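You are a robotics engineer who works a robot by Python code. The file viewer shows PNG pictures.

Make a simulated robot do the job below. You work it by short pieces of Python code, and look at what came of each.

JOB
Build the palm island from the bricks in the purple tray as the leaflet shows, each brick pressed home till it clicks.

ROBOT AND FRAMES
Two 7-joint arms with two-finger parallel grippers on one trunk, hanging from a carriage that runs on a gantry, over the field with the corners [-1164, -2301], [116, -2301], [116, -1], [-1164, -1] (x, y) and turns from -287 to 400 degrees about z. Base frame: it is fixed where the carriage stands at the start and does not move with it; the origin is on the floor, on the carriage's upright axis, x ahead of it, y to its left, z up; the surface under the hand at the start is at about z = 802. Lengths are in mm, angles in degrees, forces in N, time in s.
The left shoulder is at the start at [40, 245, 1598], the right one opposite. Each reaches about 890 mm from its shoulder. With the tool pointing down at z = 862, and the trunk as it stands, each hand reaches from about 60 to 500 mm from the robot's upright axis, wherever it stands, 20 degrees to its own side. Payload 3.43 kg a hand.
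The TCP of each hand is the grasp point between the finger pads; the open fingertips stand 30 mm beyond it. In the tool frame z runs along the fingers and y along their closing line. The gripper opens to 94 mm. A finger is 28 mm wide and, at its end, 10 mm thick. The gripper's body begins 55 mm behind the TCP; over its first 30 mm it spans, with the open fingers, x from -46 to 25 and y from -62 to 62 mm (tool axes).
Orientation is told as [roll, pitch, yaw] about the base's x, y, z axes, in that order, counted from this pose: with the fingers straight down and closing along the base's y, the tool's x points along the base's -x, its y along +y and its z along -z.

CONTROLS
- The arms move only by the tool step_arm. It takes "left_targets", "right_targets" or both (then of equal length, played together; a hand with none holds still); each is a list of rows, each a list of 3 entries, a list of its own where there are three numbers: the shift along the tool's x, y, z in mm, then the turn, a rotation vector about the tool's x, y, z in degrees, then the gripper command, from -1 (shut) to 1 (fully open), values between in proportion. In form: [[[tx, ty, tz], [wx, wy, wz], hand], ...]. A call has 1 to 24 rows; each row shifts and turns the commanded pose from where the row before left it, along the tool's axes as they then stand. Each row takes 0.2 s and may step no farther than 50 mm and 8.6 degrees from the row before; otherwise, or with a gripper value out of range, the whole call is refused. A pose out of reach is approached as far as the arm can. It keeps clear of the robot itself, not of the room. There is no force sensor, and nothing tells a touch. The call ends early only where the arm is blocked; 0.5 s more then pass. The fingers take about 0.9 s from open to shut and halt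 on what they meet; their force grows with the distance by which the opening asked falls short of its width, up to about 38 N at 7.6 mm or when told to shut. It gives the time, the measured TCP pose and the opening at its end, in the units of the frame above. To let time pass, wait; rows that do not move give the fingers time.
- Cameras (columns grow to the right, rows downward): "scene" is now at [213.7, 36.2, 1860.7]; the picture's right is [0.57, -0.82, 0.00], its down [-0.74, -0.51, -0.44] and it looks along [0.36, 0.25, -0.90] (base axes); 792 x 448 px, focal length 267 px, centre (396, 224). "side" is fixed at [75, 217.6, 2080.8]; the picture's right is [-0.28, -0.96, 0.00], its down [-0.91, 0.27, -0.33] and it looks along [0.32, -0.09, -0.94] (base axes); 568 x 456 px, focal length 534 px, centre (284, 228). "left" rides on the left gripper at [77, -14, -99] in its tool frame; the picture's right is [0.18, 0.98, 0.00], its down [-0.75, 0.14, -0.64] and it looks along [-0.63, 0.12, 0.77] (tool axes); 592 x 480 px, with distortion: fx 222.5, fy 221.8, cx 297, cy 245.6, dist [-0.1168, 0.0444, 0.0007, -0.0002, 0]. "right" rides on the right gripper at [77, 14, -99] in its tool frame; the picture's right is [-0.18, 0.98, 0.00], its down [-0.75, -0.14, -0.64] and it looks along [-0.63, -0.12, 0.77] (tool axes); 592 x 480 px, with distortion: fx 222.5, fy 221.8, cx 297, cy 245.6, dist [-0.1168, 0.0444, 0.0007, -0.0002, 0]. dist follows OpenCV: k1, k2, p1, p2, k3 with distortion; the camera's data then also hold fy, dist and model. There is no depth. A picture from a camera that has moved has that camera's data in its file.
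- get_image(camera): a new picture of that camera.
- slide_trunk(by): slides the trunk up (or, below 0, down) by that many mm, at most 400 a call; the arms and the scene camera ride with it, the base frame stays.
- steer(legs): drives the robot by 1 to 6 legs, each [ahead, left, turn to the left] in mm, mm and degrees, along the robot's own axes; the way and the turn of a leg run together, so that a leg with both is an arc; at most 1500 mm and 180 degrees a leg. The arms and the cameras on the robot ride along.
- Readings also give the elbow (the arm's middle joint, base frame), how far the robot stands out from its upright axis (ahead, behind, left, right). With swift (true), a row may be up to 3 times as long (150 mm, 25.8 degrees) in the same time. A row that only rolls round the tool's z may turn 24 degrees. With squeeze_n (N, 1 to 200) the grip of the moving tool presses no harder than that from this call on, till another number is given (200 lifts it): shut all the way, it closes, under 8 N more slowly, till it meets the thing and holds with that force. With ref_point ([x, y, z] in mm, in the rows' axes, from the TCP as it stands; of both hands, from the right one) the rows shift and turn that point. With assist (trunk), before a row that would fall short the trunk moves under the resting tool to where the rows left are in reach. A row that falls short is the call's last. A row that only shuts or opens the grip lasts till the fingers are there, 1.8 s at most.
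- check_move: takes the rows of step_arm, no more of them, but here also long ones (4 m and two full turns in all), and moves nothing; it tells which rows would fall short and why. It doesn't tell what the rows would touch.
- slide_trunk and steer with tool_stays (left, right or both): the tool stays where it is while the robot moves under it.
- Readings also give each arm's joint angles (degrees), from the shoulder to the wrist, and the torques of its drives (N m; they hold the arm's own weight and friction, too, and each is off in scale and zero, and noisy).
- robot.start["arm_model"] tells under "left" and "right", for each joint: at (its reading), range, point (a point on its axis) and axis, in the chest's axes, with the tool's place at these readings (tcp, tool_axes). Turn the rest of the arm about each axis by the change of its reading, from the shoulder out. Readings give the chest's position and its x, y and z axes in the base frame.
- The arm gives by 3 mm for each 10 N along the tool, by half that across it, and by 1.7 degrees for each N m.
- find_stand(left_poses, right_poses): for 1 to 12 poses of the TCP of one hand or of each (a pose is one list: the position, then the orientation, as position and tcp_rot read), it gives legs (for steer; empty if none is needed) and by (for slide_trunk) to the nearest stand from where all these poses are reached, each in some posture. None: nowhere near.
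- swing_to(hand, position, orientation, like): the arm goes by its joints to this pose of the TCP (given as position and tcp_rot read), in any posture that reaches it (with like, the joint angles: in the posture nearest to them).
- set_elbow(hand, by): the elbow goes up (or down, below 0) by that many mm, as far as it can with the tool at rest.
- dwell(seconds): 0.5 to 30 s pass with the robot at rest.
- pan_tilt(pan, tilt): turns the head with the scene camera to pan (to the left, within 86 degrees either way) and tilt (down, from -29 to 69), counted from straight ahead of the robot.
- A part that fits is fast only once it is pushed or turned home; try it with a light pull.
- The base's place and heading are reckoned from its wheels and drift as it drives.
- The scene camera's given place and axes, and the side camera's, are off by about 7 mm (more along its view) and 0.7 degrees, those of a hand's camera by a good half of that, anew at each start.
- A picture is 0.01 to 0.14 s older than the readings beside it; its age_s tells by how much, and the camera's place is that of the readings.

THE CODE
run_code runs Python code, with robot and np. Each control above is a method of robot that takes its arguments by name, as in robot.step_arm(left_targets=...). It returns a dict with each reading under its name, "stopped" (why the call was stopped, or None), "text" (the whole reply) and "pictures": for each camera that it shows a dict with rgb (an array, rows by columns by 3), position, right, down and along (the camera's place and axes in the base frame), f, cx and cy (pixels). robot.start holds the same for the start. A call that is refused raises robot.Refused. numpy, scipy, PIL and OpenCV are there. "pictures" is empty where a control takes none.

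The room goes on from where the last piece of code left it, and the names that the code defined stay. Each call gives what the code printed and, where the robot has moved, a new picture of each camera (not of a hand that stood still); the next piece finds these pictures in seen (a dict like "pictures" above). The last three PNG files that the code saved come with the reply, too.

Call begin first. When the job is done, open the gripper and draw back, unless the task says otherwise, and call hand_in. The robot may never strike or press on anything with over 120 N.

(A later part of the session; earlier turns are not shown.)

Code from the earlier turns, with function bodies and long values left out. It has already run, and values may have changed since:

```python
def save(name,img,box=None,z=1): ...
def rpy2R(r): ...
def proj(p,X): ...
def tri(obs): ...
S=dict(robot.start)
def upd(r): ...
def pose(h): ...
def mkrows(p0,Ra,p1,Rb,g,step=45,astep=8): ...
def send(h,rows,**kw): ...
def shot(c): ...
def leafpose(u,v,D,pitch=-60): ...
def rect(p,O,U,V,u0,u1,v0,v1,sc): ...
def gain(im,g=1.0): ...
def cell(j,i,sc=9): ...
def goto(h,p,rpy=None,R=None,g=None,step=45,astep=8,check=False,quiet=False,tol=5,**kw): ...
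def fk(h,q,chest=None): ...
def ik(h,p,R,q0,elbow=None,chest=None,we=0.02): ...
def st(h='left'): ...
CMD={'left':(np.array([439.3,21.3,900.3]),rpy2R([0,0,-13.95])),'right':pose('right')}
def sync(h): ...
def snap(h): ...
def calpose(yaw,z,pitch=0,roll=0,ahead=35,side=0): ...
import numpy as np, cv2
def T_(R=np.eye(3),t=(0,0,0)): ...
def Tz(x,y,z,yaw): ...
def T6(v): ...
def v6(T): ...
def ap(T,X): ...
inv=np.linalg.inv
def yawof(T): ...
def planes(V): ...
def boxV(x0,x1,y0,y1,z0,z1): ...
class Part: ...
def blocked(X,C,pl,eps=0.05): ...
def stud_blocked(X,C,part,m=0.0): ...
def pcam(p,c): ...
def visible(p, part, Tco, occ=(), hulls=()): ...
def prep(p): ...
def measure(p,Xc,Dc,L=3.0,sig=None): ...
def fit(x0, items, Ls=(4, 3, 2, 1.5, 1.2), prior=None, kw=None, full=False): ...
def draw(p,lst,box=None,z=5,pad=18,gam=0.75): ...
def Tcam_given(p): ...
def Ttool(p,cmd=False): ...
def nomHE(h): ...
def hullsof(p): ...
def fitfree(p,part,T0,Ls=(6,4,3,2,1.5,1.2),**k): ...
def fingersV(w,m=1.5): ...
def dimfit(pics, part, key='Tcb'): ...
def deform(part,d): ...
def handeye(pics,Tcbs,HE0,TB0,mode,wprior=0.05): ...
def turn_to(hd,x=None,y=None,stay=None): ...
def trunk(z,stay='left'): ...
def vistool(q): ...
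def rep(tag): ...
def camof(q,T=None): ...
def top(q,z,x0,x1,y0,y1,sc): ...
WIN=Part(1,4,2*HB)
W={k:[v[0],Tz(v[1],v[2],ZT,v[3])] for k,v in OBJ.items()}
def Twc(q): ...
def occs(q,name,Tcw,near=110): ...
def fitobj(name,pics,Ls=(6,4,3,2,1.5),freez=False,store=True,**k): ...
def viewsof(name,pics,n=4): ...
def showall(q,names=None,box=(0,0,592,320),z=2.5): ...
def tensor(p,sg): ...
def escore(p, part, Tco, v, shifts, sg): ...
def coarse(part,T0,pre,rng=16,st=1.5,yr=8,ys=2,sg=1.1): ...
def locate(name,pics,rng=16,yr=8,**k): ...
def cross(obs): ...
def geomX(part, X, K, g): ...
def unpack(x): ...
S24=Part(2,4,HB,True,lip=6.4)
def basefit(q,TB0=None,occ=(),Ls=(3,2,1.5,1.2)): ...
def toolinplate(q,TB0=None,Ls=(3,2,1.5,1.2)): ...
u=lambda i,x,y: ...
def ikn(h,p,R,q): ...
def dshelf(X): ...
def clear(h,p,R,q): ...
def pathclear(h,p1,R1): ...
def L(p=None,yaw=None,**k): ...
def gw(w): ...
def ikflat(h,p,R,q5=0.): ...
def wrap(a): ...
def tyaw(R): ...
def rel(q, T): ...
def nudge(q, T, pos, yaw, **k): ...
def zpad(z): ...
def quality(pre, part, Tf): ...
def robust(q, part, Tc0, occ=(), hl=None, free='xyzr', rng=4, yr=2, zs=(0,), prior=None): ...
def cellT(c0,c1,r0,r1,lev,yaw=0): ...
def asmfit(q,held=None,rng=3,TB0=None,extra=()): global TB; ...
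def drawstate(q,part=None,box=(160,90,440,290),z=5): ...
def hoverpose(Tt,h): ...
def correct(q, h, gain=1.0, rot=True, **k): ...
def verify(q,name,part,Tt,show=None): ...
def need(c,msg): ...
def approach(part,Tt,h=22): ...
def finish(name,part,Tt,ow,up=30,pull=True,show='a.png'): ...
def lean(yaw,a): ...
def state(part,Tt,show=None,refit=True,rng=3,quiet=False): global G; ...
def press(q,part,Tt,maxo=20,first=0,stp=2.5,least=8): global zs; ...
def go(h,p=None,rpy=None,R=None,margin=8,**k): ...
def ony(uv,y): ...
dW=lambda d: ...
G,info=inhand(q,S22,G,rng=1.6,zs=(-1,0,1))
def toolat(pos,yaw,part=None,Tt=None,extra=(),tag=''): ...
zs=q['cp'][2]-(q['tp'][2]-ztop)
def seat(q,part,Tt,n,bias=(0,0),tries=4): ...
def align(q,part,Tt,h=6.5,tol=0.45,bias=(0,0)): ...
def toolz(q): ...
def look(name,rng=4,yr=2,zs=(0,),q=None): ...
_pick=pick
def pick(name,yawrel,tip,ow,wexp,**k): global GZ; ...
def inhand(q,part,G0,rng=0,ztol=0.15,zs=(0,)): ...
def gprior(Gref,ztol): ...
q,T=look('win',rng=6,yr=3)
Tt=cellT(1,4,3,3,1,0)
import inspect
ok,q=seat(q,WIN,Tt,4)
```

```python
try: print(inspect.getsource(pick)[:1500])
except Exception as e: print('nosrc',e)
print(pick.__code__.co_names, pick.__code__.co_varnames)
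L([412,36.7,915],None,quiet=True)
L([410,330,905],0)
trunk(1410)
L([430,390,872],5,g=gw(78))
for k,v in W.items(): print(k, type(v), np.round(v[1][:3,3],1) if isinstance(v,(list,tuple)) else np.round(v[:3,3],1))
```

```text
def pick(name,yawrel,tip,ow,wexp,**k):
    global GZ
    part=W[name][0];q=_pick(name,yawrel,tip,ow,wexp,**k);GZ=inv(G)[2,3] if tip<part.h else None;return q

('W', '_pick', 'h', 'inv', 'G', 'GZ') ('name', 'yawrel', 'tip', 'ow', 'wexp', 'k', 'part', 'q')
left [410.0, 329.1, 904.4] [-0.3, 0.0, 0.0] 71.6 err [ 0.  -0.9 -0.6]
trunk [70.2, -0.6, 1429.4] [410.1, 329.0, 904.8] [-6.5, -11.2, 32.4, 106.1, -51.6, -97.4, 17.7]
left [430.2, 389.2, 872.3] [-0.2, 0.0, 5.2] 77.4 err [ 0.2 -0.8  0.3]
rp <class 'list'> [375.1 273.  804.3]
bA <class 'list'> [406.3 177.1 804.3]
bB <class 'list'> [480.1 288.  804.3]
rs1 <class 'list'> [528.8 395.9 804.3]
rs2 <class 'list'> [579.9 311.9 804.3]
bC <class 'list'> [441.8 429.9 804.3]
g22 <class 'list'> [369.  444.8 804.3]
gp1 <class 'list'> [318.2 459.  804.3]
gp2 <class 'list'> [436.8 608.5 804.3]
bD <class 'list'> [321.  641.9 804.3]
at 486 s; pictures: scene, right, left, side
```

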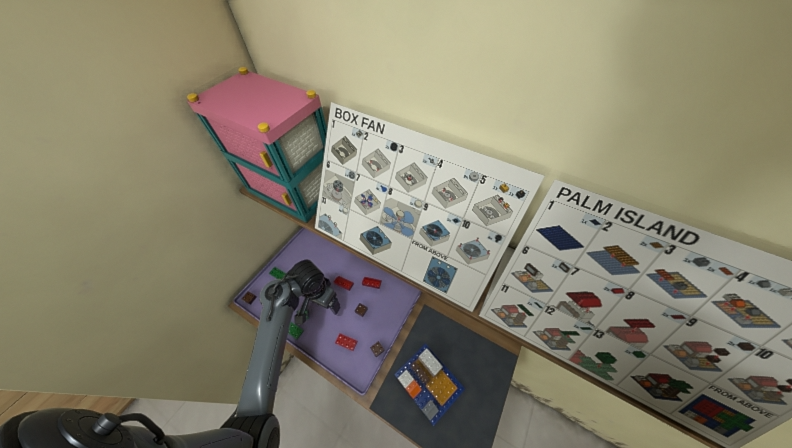

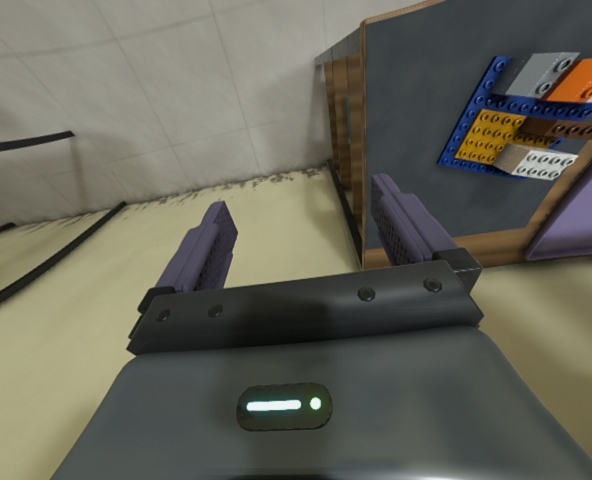

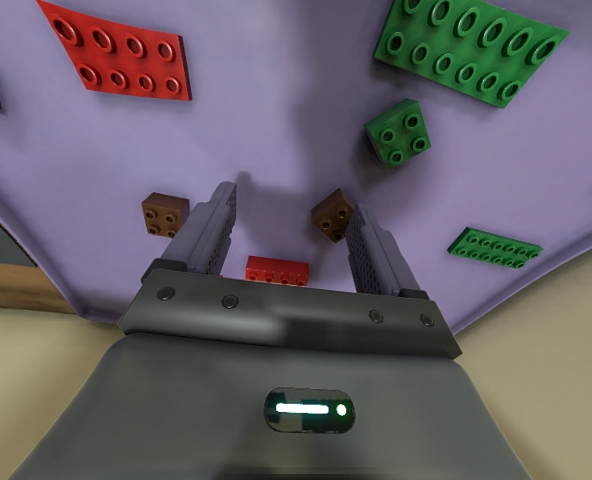

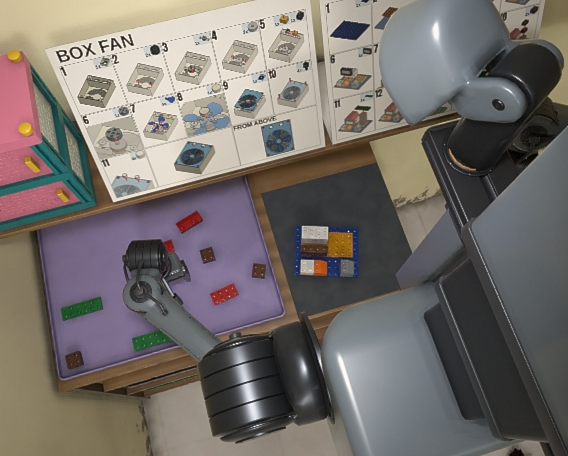

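```python
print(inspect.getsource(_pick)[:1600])
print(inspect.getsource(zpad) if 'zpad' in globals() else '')
print(pathclear('left',np.array([528.8,395.9,866]),rpy2R([0,0,5.3])))
print(pathclear('left',np.array([528.8,395.9,838]),rpy2R([0,0,5.3])))
```

```text
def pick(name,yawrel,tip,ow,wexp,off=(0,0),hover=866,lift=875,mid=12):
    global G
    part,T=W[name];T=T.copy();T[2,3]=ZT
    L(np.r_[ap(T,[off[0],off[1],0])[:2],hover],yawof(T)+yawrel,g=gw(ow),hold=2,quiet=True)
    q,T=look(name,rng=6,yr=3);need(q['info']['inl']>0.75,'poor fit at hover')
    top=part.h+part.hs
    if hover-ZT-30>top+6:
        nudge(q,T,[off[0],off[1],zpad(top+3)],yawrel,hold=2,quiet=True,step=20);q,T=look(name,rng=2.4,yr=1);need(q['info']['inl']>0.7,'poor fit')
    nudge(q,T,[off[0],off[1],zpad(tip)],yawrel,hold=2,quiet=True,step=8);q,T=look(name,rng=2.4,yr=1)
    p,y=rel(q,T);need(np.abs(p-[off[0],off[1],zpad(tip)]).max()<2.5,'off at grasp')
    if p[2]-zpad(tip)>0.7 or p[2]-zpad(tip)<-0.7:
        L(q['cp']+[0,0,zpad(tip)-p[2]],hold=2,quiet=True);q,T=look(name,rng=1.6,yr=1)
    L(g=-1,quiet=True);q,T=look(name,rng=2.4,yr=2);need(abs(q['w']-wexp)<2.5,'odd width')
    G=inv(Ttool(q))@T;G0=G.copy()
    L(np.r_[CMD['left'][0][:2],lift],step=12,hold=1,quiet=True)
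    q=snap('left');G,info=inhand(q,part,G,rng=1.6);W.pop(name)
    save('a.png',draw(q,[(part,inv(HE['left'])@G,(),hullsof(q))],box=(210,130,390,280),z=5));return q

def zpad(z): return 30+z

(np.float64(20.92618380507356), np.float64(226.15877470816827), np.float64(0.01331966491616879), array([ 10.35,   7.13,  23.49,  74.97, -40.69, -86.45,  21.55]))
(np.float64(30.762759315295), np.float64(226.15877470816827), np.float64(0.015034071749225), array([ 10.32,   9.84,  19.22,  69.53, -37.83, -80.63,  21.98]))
at 486 s; pictures: none, as the robot has not moved
```

```python
q=pick('rs1',0,4.5,76,62.6,off=(-1,0))
print(inv(G)[:3,3], S['left_joint angles'])
```

```text
rs1 tool in part [-2.79  0.06 61.48] 0.81 inl 0.93 qual 0.72 219 dz -0.2 w 75.8
rs1 tool in part [-1.32 -0.52 56.37] -0.44 inl 0.89 qual 0.7 217 dz -0.1 w 75.8
rs1 tool in part [-0.    0.57 33.72] -0.29 inl 0.87 qual 0.74 225 dz -0.0 w 75.8
rs1 tool in part [ 0.11  0.93 34.49] -0.01 inl 0.89 qual 0.71 225 dz -0.2 w 75.8
rs1 tool in part [-0.05 -0.44 34.36] -0.37 inl 0.87 qual 0.71 194 dz -0.1 w 62.7
  held: tool in part [ 0.03 -0.35 34.43] [ 0.04  0.09 -0.39] inl 0.87 qual 0.67 w 62.7
[ 0.03 -0.35 34.43] [10.3, 6.2, 24.5, 76.8, -40.2, -88.2, 20.0]
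at 492 s; pictures: scene, left, side, a.png
```

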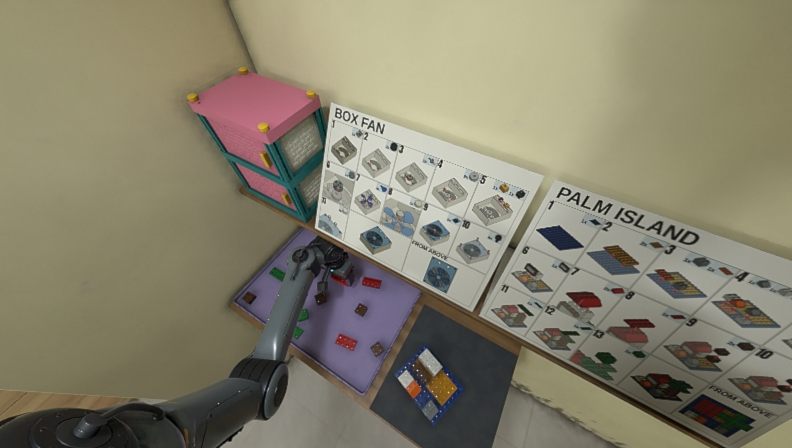

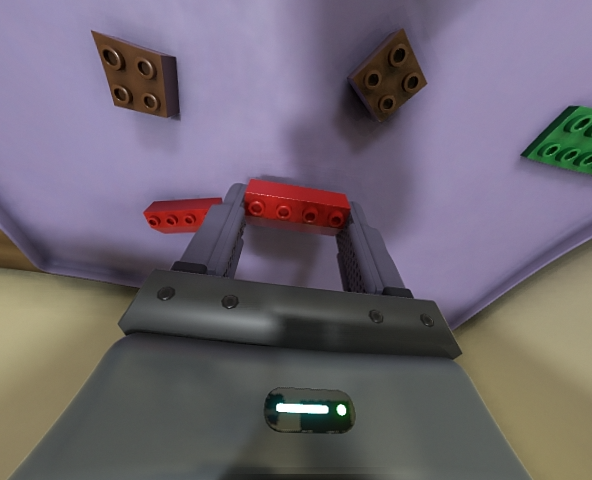

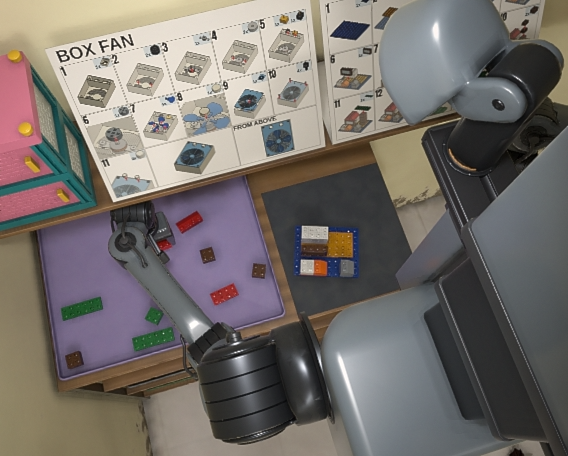

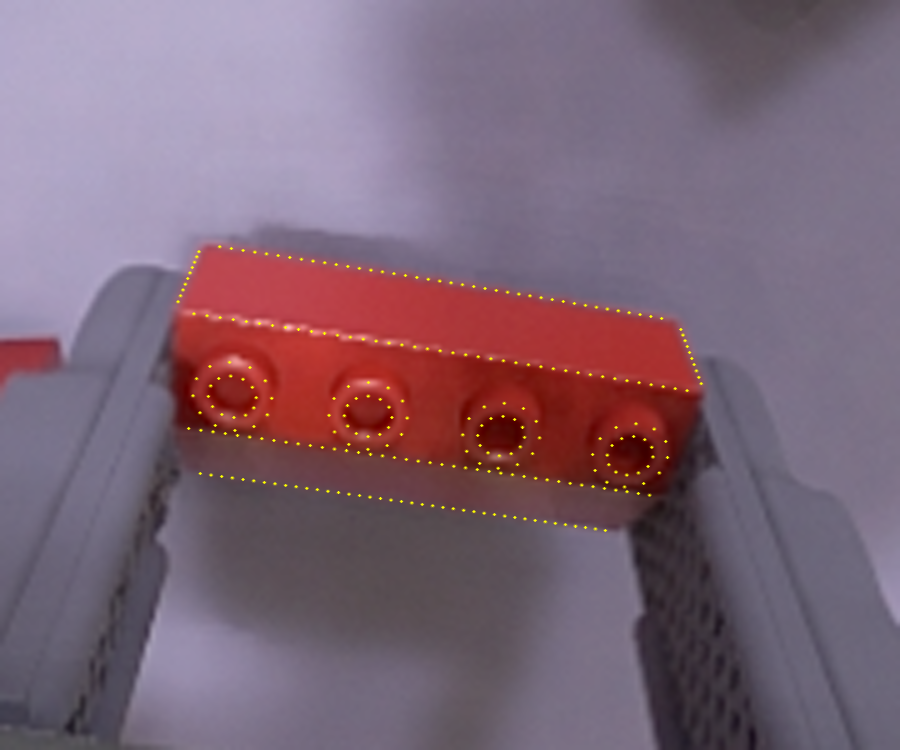

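```python
L([420,370,875],5,quiet=True)
trunk(1495)
L([410,350,925],5,quiet=True)
Tt=cellT(3,4,3,6,7,-90)
p,R=hoverpose(Tt,22);print(p,tyaw(R))
print(pathclear('left',np.array([410,150,925.]),rpy2R([0,0,-60])))
L([410,150,925],-60)
print(S['left_joint angles'])
print(pathclear('left',np.r_[p[:2],925],rpy2R([0,0,tyaw(R)])))
q=approach(S24,Tt,h=22)
save('a.png',drawstate(q,S24))
```

```text
trunk [69.3, 0.6, 1493.6] [420.1, 371.6, 875.4] [-7.6, 6.2, 20.8, 85.7, -41.6, -77.4, 26.0]
[431.18  13.04 909.93] -108.5928783580334
(np.float64(47.014278375205436), np.float64(290.6994138728837), np.float64(0.003583353843665934), array([ -6.23,   2.62,  -7.06,  95.59, -63.2 , -87.96,  10.49]))
left [411.6, 148.7, 923.6] [-0.2, -0.1, -60.0] 62.6 err [ 1.6 -1.3 -1.4]
[-6.4, 2.6, -7.0, 95.5, -61.4, -87.8, 8.6]
(np.float64(12.282981103923248), np.float64(393.6080833635294), np.float64(0.008678485970850714), array([ 11.28,   0.19, -31.76,  78.12, -68.96, -83.49,  -8.53]))
err [ 0.1   0.78 22.61] rot [ 0.05 -0.21  0.34] | inl 0.87 1165 0.94 | grip [-0.02 -0.33 34.45] | cmd z 909.9 base [410.48   1.75] -18.45 tq [11.03, 8.75]
at 500 s; pictures: scene, right, left, side, a.png
```

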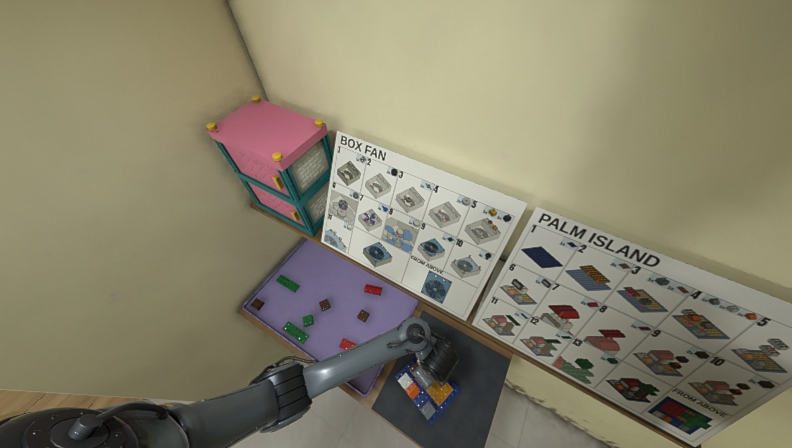

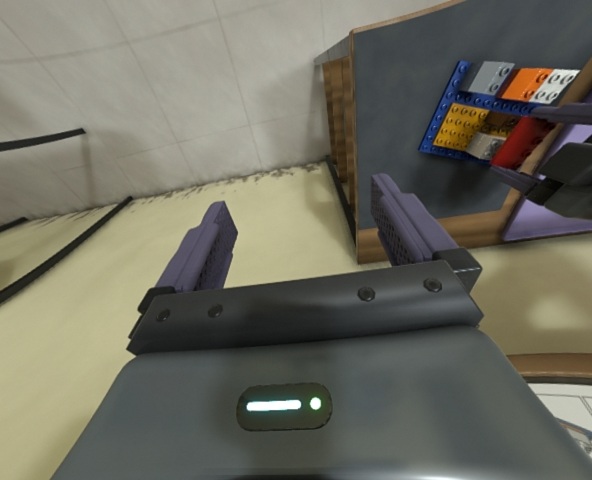

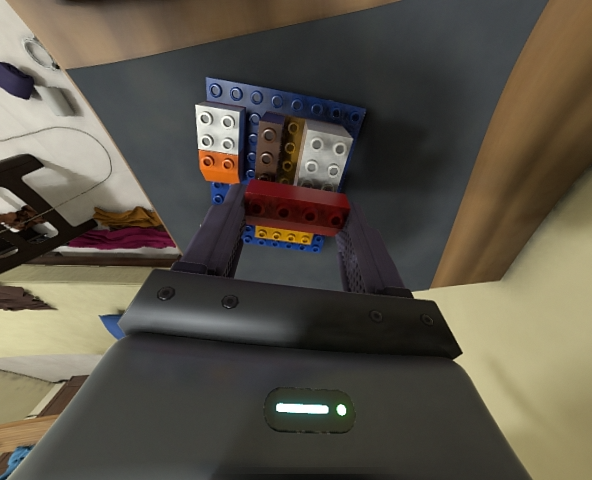

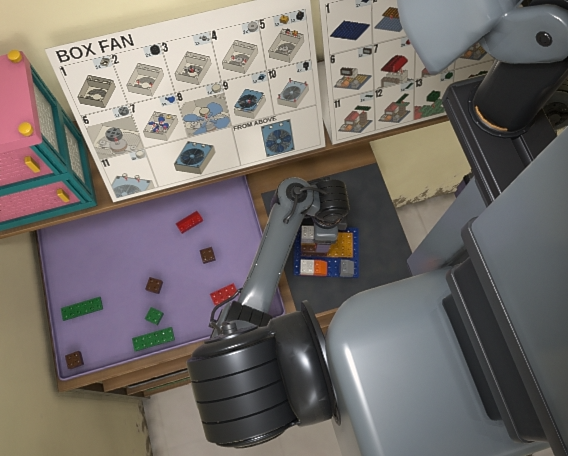

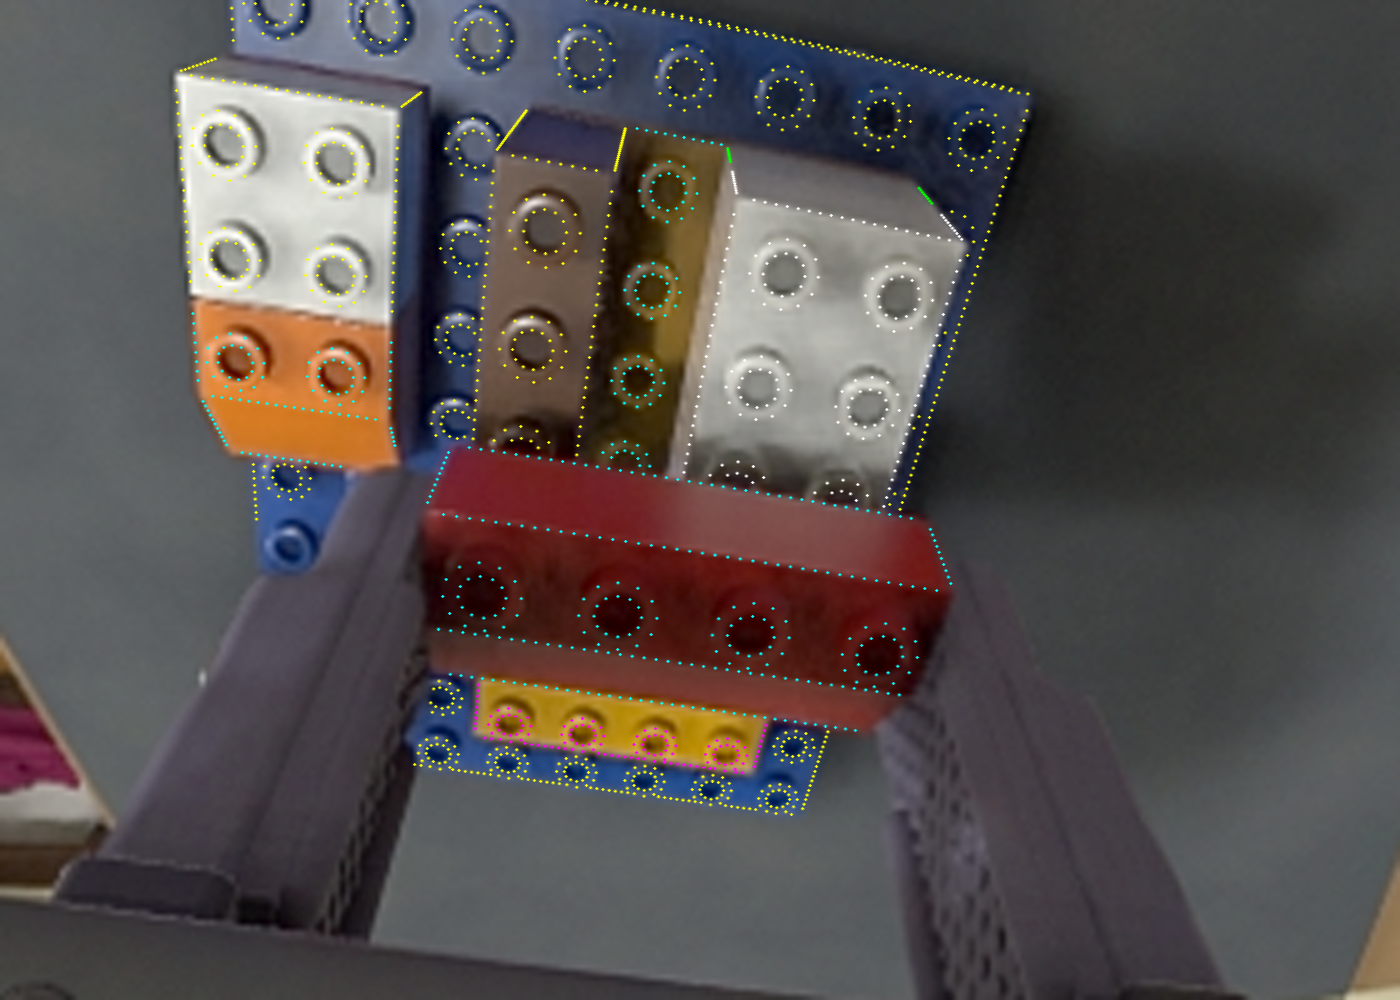

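```python
q=align(q,S24,Tt)
ok,q=seat(q,S24,Tt,6)
print(ok)
save('a.png',drawstate(q,S24))
```

```text
err [0.04 0.66 9.44] rot [ 0.06 -0.26  0.33] | inl 0.89 1139 0.95 | grip [-0.01 -0.32 34.44] | cmd z 896.8 base [410.68   2.43] -18.47 tq [11.16, 8.61]
err [-0.4  -0.4   6.55] rot [-0.02 -0.25  0.33] | inl 0.89 1192 0.93 | grip [ 0.   -0.34 34.45] | cmd z 893.9 base [410.59   1.23] -18.46 tq [11.26, 8.6]
err [ 0.07 -0.04  3.79] rot [ 0.12 -0.3   0.29] | inl 0.88 1140 0.93 | grip [-0.02 -0.34 34.45] | cmd z 889.3 base [410.76   1.26] -18.50 tq [10.6, 7.3]
  0.0 err [ 0.07 -0.05  3.59] rot [ 0.1  -0.27  0.23] | inl 0.9 1133 0.94 | grip [ 0.   -0.32 34.45] | cmd z 887.3 base [410.9    1.25] -18.48 tq [10.37, 6.41]
 -2.5 err [ 0.1  -0.03  1.45] rot [ 0.13 -0.26  0.31] | inl 0.88 1137 0.96 | grip [-0.02 -0.33 34.44] | cmd z 884.8 base [410.58   1.94] -18.49 tq [9.83, 5.29]
 -5.0 err [ 0.12 -0.09  0.62] rot [-0.02 -0.25  0.28] | inl 0.89 1113 0.95 | grip [-0.01 -0.34 34.45] | cmd z 882.3 base [410.08   1.12] -18.47 tq [9.14, 4.05]
 -8.0 err [ 0.14 -0.1   0.58] rot [-0.04 -0.21  0.25] | inl 0.88 1134 0.95 | grip [-0.02 -0.35 34.45] | cmd z 879.3 base [409.93   1.18] -18.35 tq [8.53, 2.31]
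eased err [ 0.13 -0.08  0.63] rot [-0.11 -0.28  0.24] | inl 0.88 1147 0.94 | grip [ 0.   -0.36 34.45] | cmd z 887.4 base [409.92   1.14] -18.37 tq [11.86, 7.79]
CLICK
True
at 507 s; pictures: scene, left, side, a.png
```

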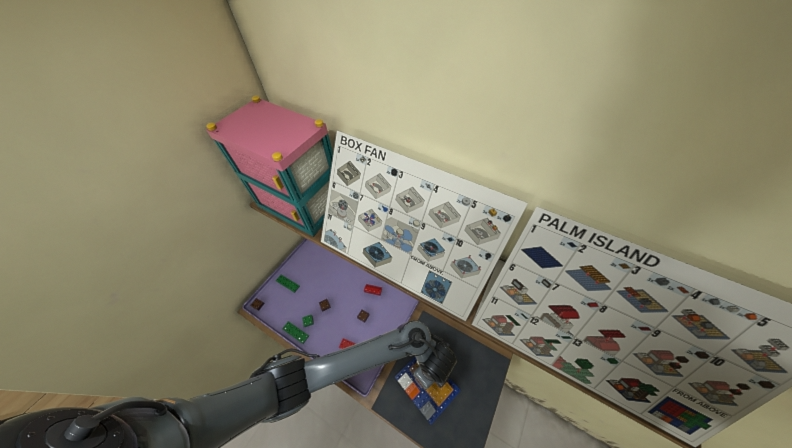

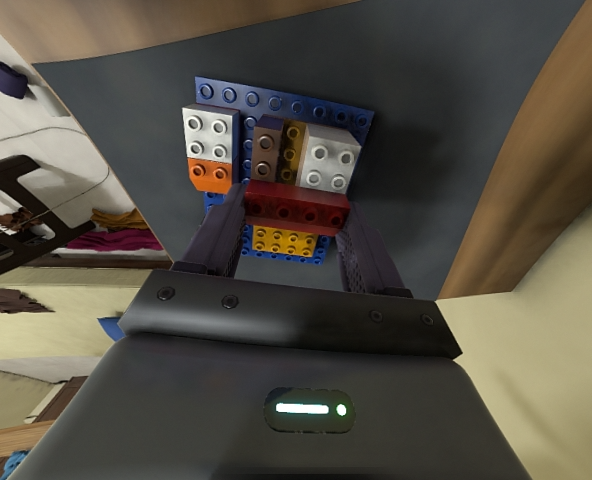

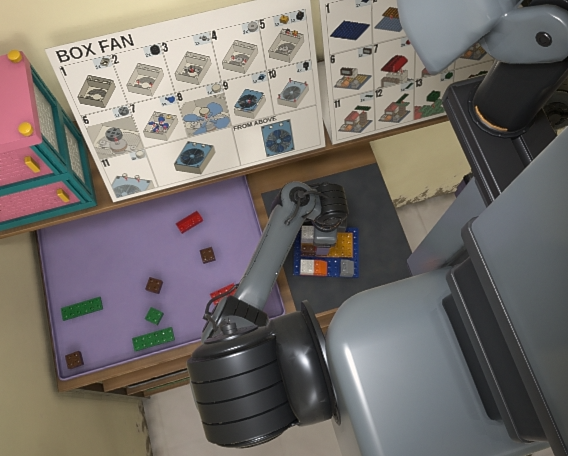

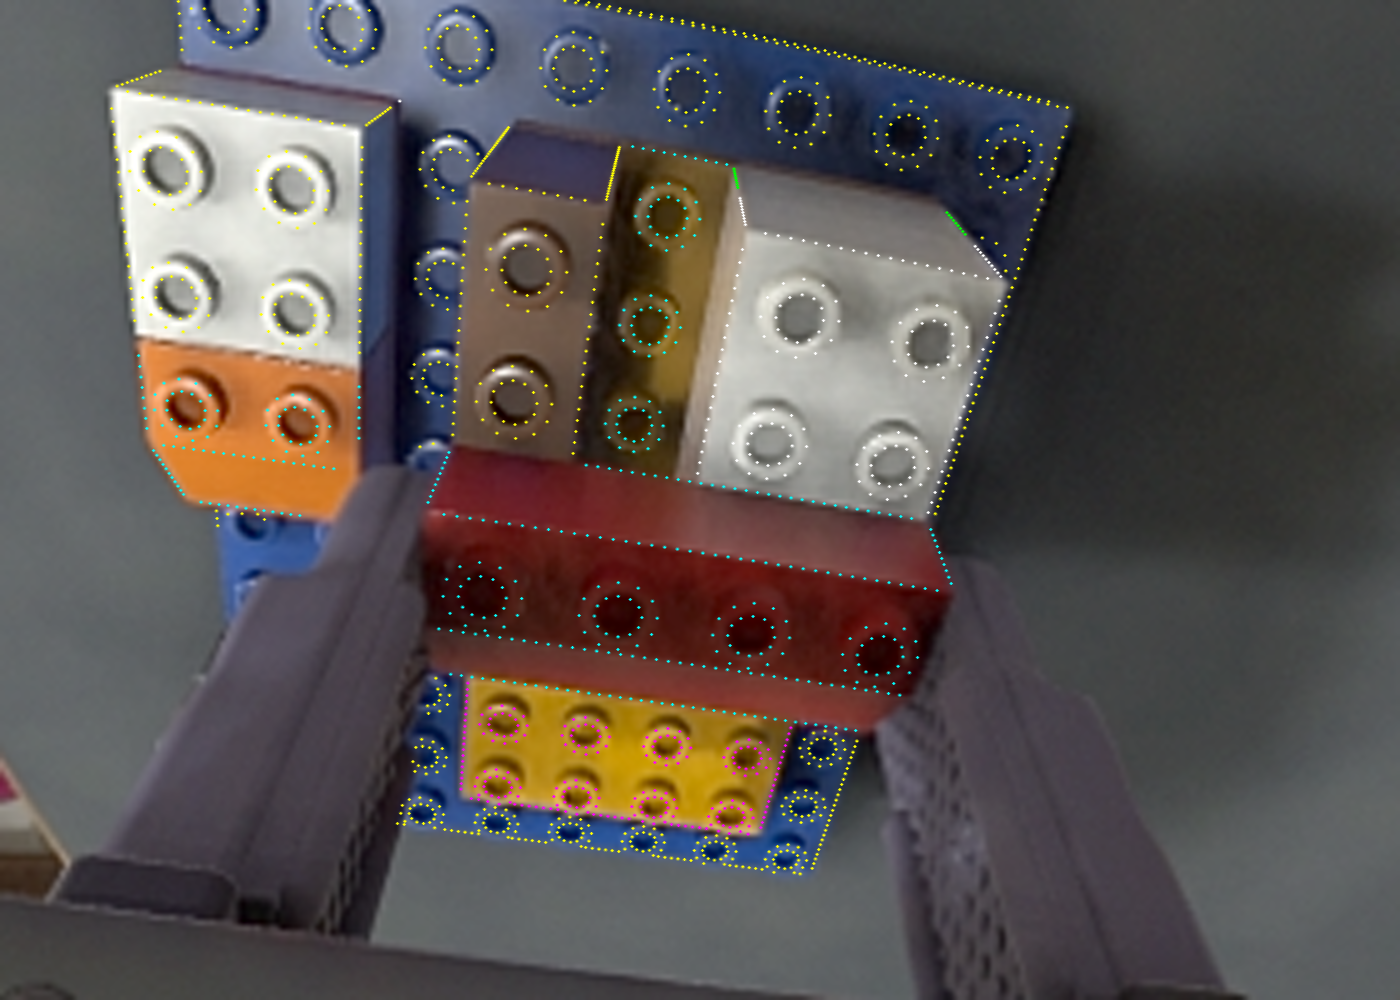

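```python
xy=CMD['left'][0][:2]
L(np.r_[xy,zs-12],hold=3,quiet=True,tol=25,step=3);q=state(S24,Tt,rng=1.5)
L(np.r_[xy,zs-0.5],hold=2,quiet=True,tol=8,step=5);q=state(S24,Tt,rng=1.5)
finish('rs1',S24,Tt,74,up=30,pull=False)
print(CMD['left'][0])
```

```text
err [ 0.15 -0.09  0.6 ] rot [-0.09 -0.24  0.27] | inl 0.88 1131 0.95 | grip [ 0.   -0.35 34.45] | cmd z 875.9 base [410.01   1.21] -18.37 tq [6.83, -1.01]
err [ 0.13 -0.08  0.61] rot [-0.11 -0.29  0.26] | inl 0.87 1143 0.94 | grip [ 0.01 -0.36 34.45] | cmd z 887.4 base [410.07   1.28] -18.36 tq [11.19, 7.57]
verify rs1 err [ 0.14 -0.19  0.13] [-0.37 -0.29  0.01] inl 0.9 0.95 0.79
[430.81  12.27 917.91]
at 512 s; pictures: scene, left, side, a.png
```

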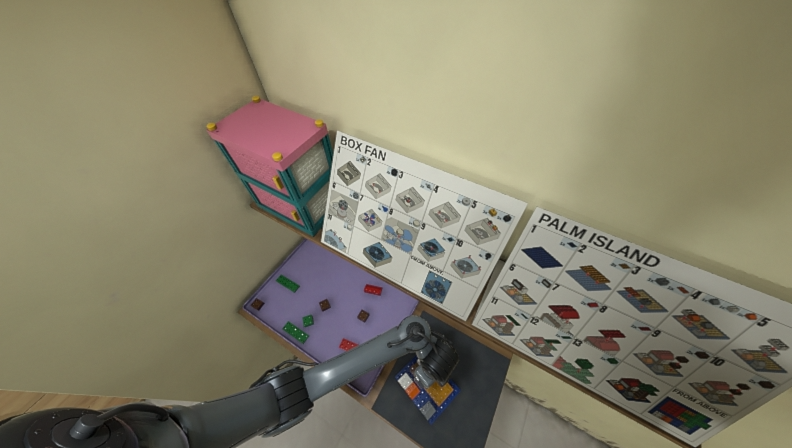

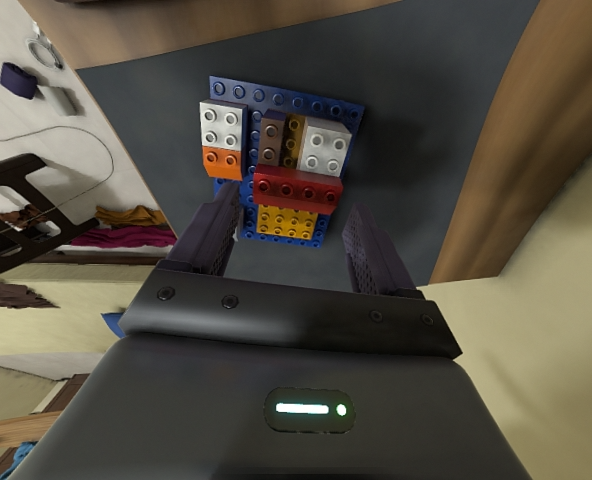

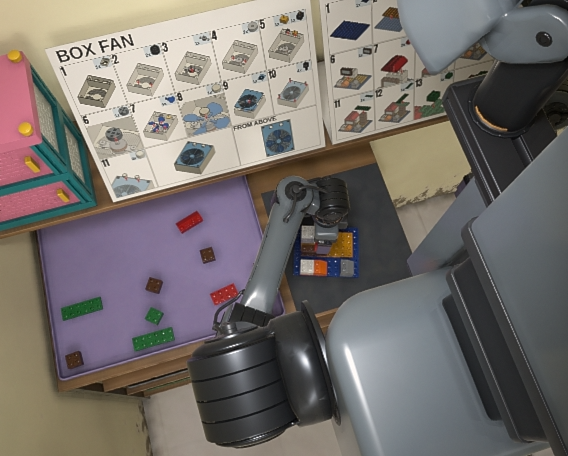

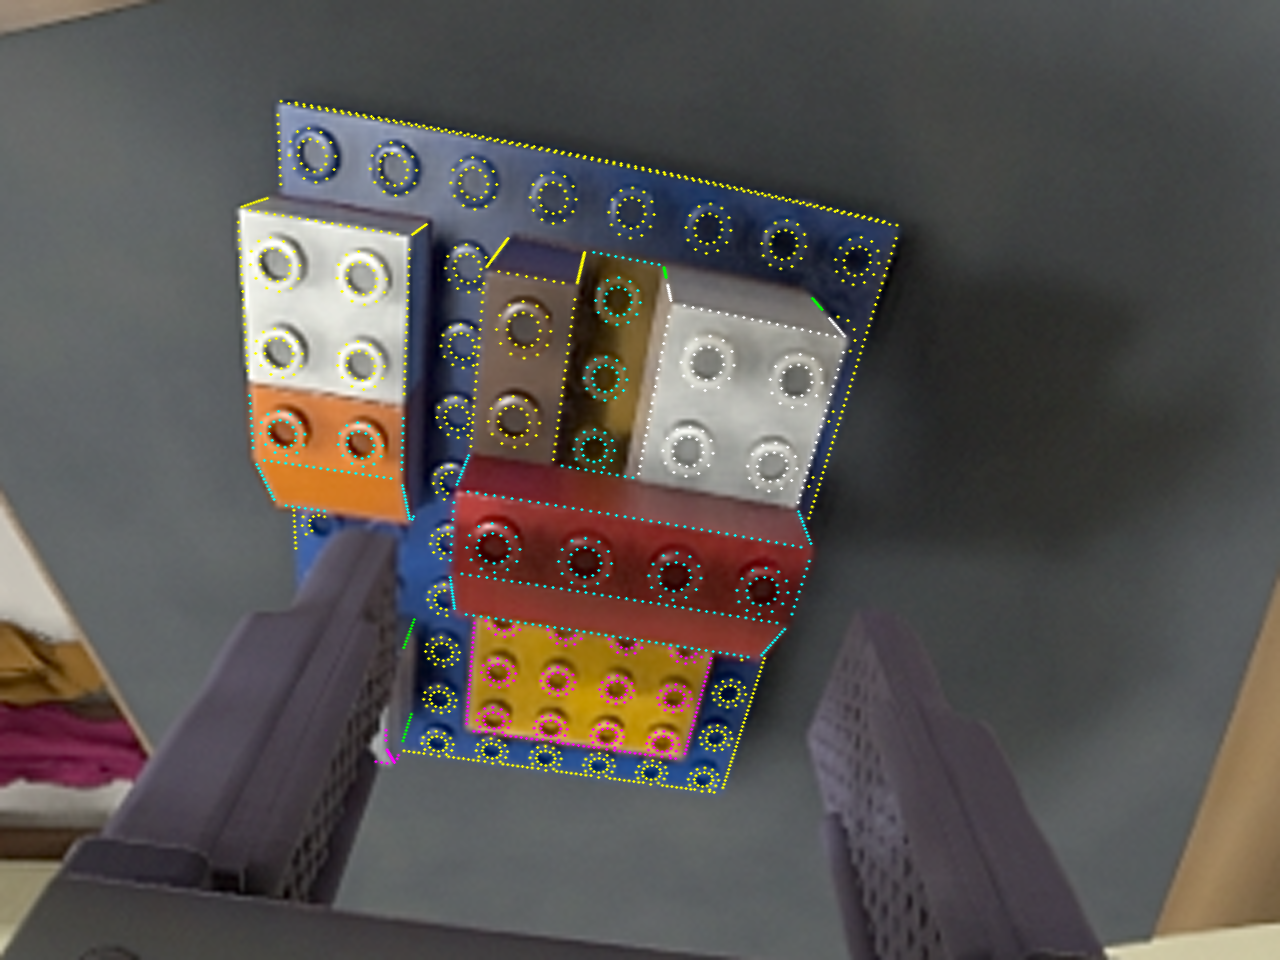

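```python
L([425,15,925],None,quiet=True)
L([410,150,925],-60,quiet=True)
L([420,260,900],17.6,quiet=True)
L([440,268,872],17.6,g=gw(78))
trunk(1385)
def clr(p,R):
    qq,e=ikn('left',np.array(p,float),R,S['left_joint angles']);return np.round(clear('left',np.array(p,float),R,qq),1),round(float(e),2),np.round(qq)
for z in (866,860,853,845,839):
    print(z,clr([579.9,311.9,z],lean(17.6,0)),clr([579.9,311.9,z],lean(17.6,10))[0],clr([579.9,311.9,z],lean(17.6,20))[0])
```

```text
left [441.4, 268.1, 872.0] [0.0, -0.1, 17.8] 77.4 err [1.4 0.1 0. ]
trunk [70.8, -0.9, 1382.7] [439.2, 267.5, 872.3] [-8.0, -7.5, 15.7, 107.0, -35.0, -98.7, 35.7]
866 (array([  9.5, 303.6]), 0.04, array([ 15.,   2.,  15.,  78., -31., -94.,  34.])) [ 18.7 306.7] [ 21.5 310.1]
860 (array([ 13.9, 303.6]), 0.05, array([ 15.,   2.,  14.,  77., -31., -93.,  35.])) [ 23.7 306.7] [ 27.5 310.1]
853 (array([ 19.1, 303.6]), 0.07, array([ 15.,   3.,  13.,  76., -31., -92.,  35.])) [ 28.2 306.7] [ 34.5 310.1]
845 (array([ 25. , 303.6]), 0.1, array([ 15.,   3.,  13.,  74., -31., -90.,  36.])) [ 33.4 306.7] [ 42.5 310.1]
839 (array([ 29.4, 303.6]), 0.13, array([ 15.,   4.,  12.,  73., -31., -89.,  36.])) [ 37.3 306.7] [ 48.5 310.1]
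at 520 s; pictures: scene, right, left, side
```

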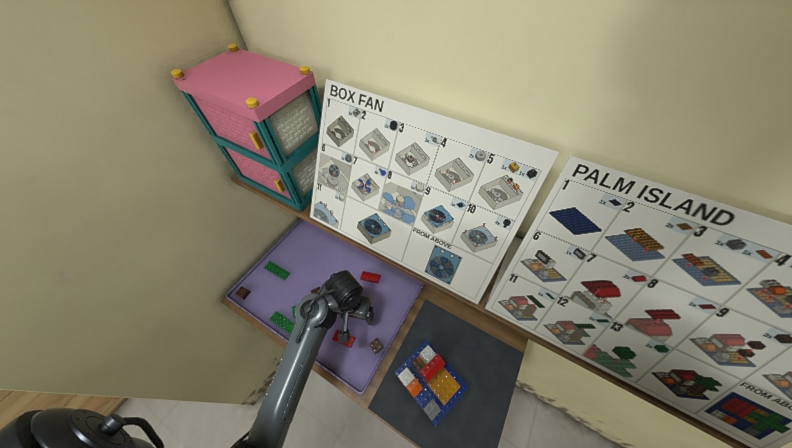

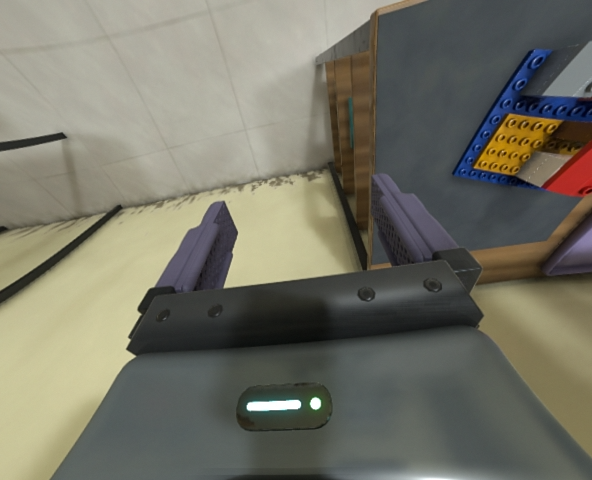

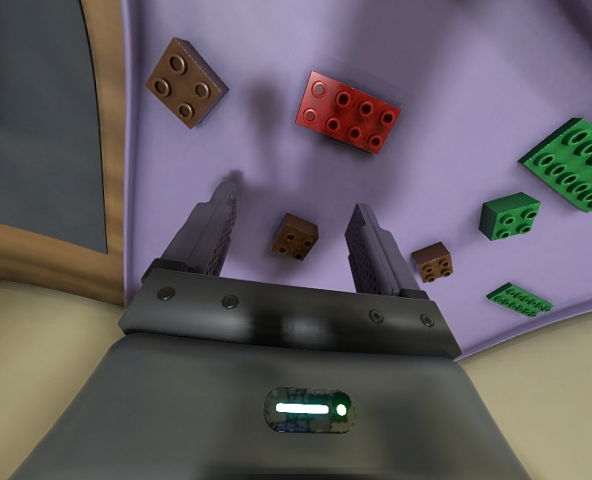

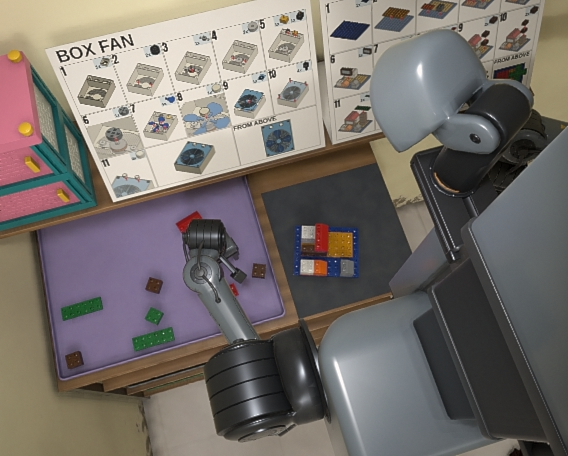

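```python
go('left',[500,290,870],R=lean(17.6,15),quiet=True)
go('left',[570,309,865],R=lean(17.6,15),hold=2,step=25,quiet=True)
q,T=look('rs2',rng=6,yr=3);need(q['info']['inl']>0.75,'poor fit')
print(T[:3,3],yawof(T))
p=ap(T,[-1,0,0])
go('left',[p[0],p[1],858],R=lean(yawof(T),0),hold=2,step=15,quiet=True)
q,T=look('rs2',rng=3,yr=2)
q=pick('rs2',0,4.5,76,62.6,off=(-1,0),hover=855,lift=853)
print(inv(G)[:3,3], S['left_joint angles'])
```

```text
rs2 tool in part [-12.04  -0.27  60.69] -0.31 inl 0.94 qual 0.73 201 dz -0.0 w 77.4
[580.38 312.95 803.61] 17.814880448429825
rs2 tool in part [-1.42  0.76 54.33] -0.2 inl 0.84 qual 0.67 209 dz -0.2 w 77.4
rs2 tool in part [-1.11 -1.06 50.74] 0.11 inl 0.87 qual 0.65 215 dz -0.2 w 76.4
rs2 tool in part [-1.06  0.61 33.92] -0.17 inl 0.91 qual 0.75 227 dz -0.0 w 76.4
rs2 tool in part [-0.9  -0.14 34.  ] -0.31 inl 0.87 qual 0.72 178 dz -0.0 w 62.8
  held: tool in part [-0.87 -0.23 34.01] [-0.05  0.04 -0.33] inl 0.89 qual 0.72 w 62.8
[-0.87 -0.23 34.01] [15.6, 2.9, 13.8, 75.4, -32.6, -91.4, 36.1]
at 528 s; pictures: scene, left, side, a.png
```

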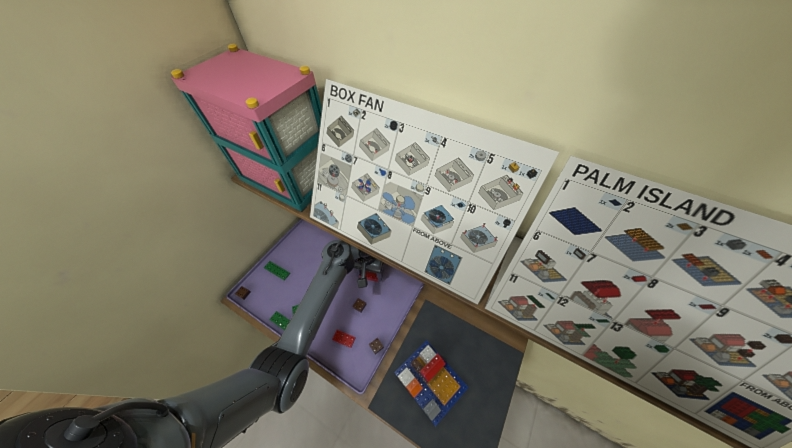

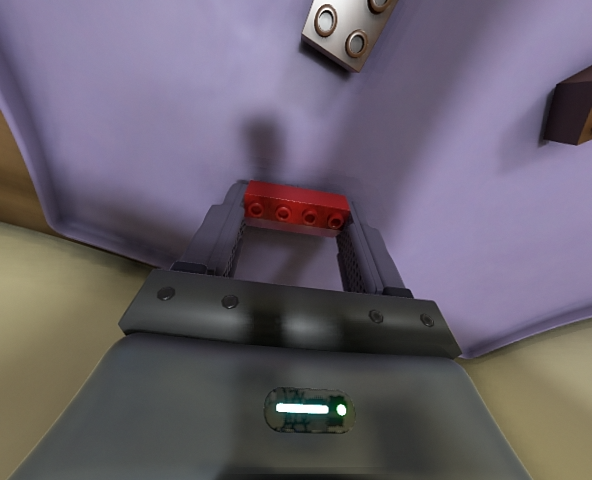

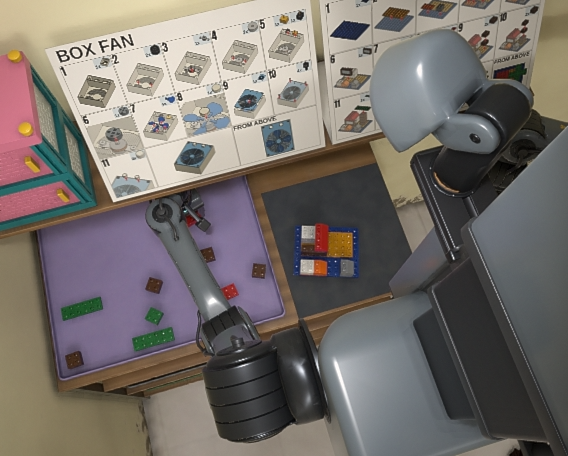

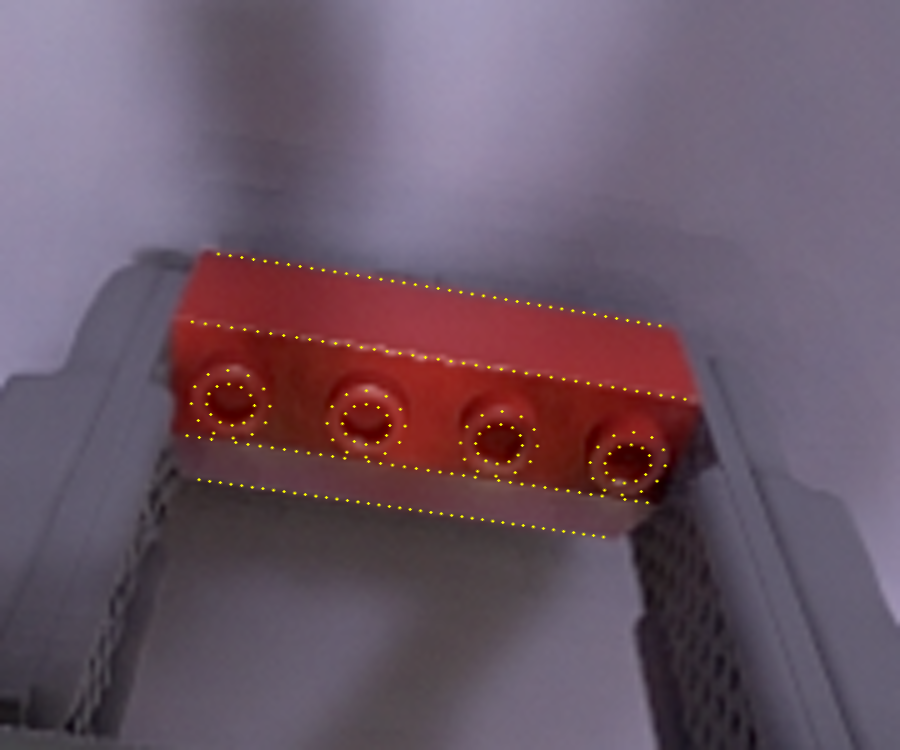

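```python
go('left',[545,358,864],R=lean(17.6,10),quiet=True,step=25)
go('left',[490,360,874],R=lean(17.6,10),quiet=True,step=30)
L([425,355,876],17.6,quiet=True)
trunk(1495)
L([400,330,925],45,quiet=True)
Tt=cellT(1,2,3,6,7,90)
p,R=hoverpose(Tt,27);print(p,tyaw(R))
L([400,160,925],tyaw(R))
print(S['left_joint angles'])
for z in (925,915,900,888): print(z,clr([p[0],p[1],z],rpy2R([0,0,tyaw(R)])))
```

```text
trunk [69.5, -1.7, 1493.5] [424.6, 356.5, 875.8] [-7.6, 4.8, 19.2, 86.5, -37.7, -78.3, 36.1]
[441.37  41.08 914.51] 71.3108107987854
left [399.6, 160.7, 925.7] [-0.2, 0.2, 71.1] 62.8 err [-0.4  0.7  0.7]
[-14.7, 4.1, -15.3, 103.2, -1.9, -87.7, 88.9]
925 (array([ 15.8, 421.2]), 0.01, array([ -0.,   0., -32.,  89.,   3., -89., 100.]))
915 (array([ 15.8, 422.3]), 0.01, array([ -0.,  -0., -32.,  87.,   3., -87., 100.]))
900 (array([ 16.3, 424.1]), 0.02, array([  0.,  -0., -32.,  84.,   3., -85., 100.]))
888 (array([ 22.5, 425.8]), 0.02, array([  0.,  -1., -32.,  82.,   3., -83., 100.]))
at 536 s; pictures: scene, right, left, side
```

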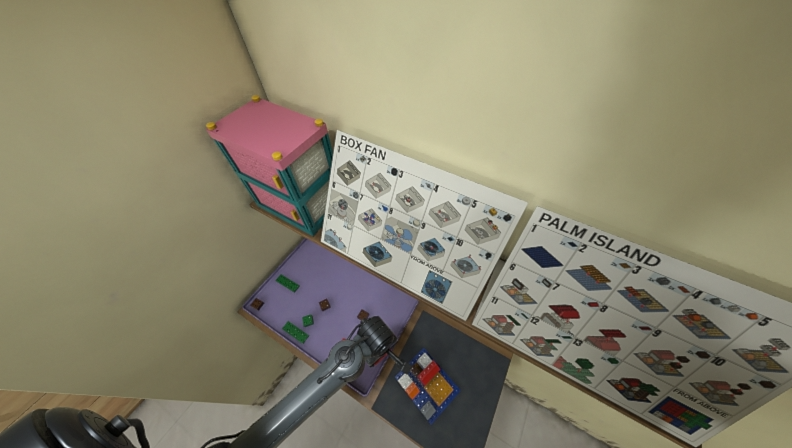

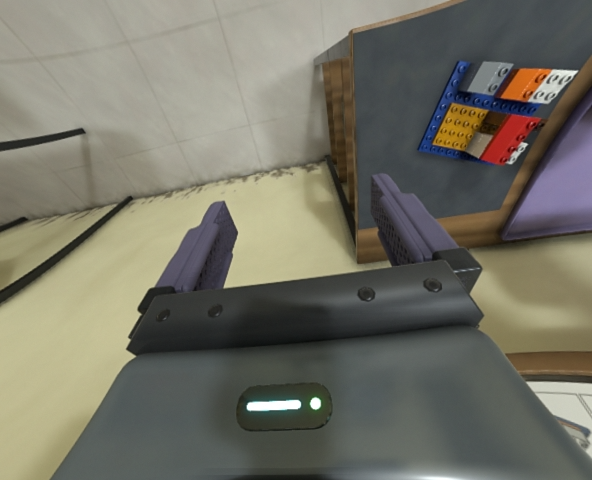

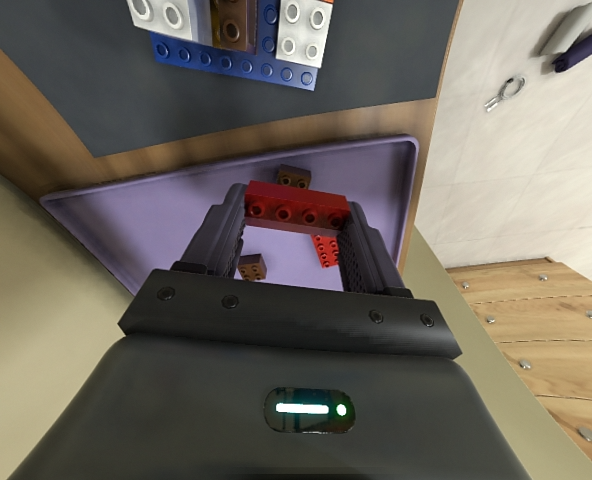

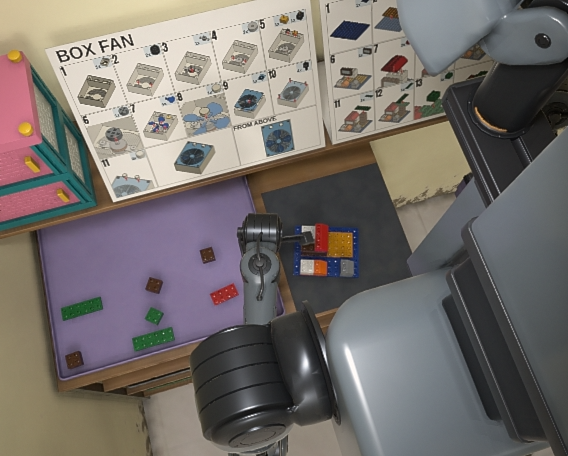

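```python
q=approach(S24,Tt,h=27)
q=align(q,S24,Tt,h=23,bias=(0,1.3))
save('a.png',drawstate(q,S24))
```

```text
err [ 1.19 -1.04 26.64] rot [ 0.27 -0.25 -0.41] | inl 0.85 1292 0.89 | grip [-0.72 -0.27 34.02] | cmd z 914.5 base [409.45   1.64] -18.30 tq [8.25, 9.7]
err [ 0.02 -0.03 23.24] rot [ 0.3  -0.27  0.08] | inl 0.85 1350 0.89 | grip [-0.71 -0.28 34.01] | cmd z 910.9 base [410.95   1.93] -18.31 tq [8.5, 9.6]
err [ 0.6   0.72 23.2 ] rot [ 0.38 -0.27  0.07] | inl 0.86 1343 0.87 | grip [-0.68 -0.28 34.01] | cmd z 910.6 base [410.26   1.63] -18.29 tq [8.98, 9.34]
err [-0.15  1.35 23.21] rot [ 0.41 -0.25  0.05] | inl 0.86 1245 0.88 | grip [-0.68 -0.27 34.01] | cmd z 910.4 base [410.14   1.9 ] -18.28 tq [8.8, 9.27]
at 540 s; pictures: scene, left, side, a.png
```

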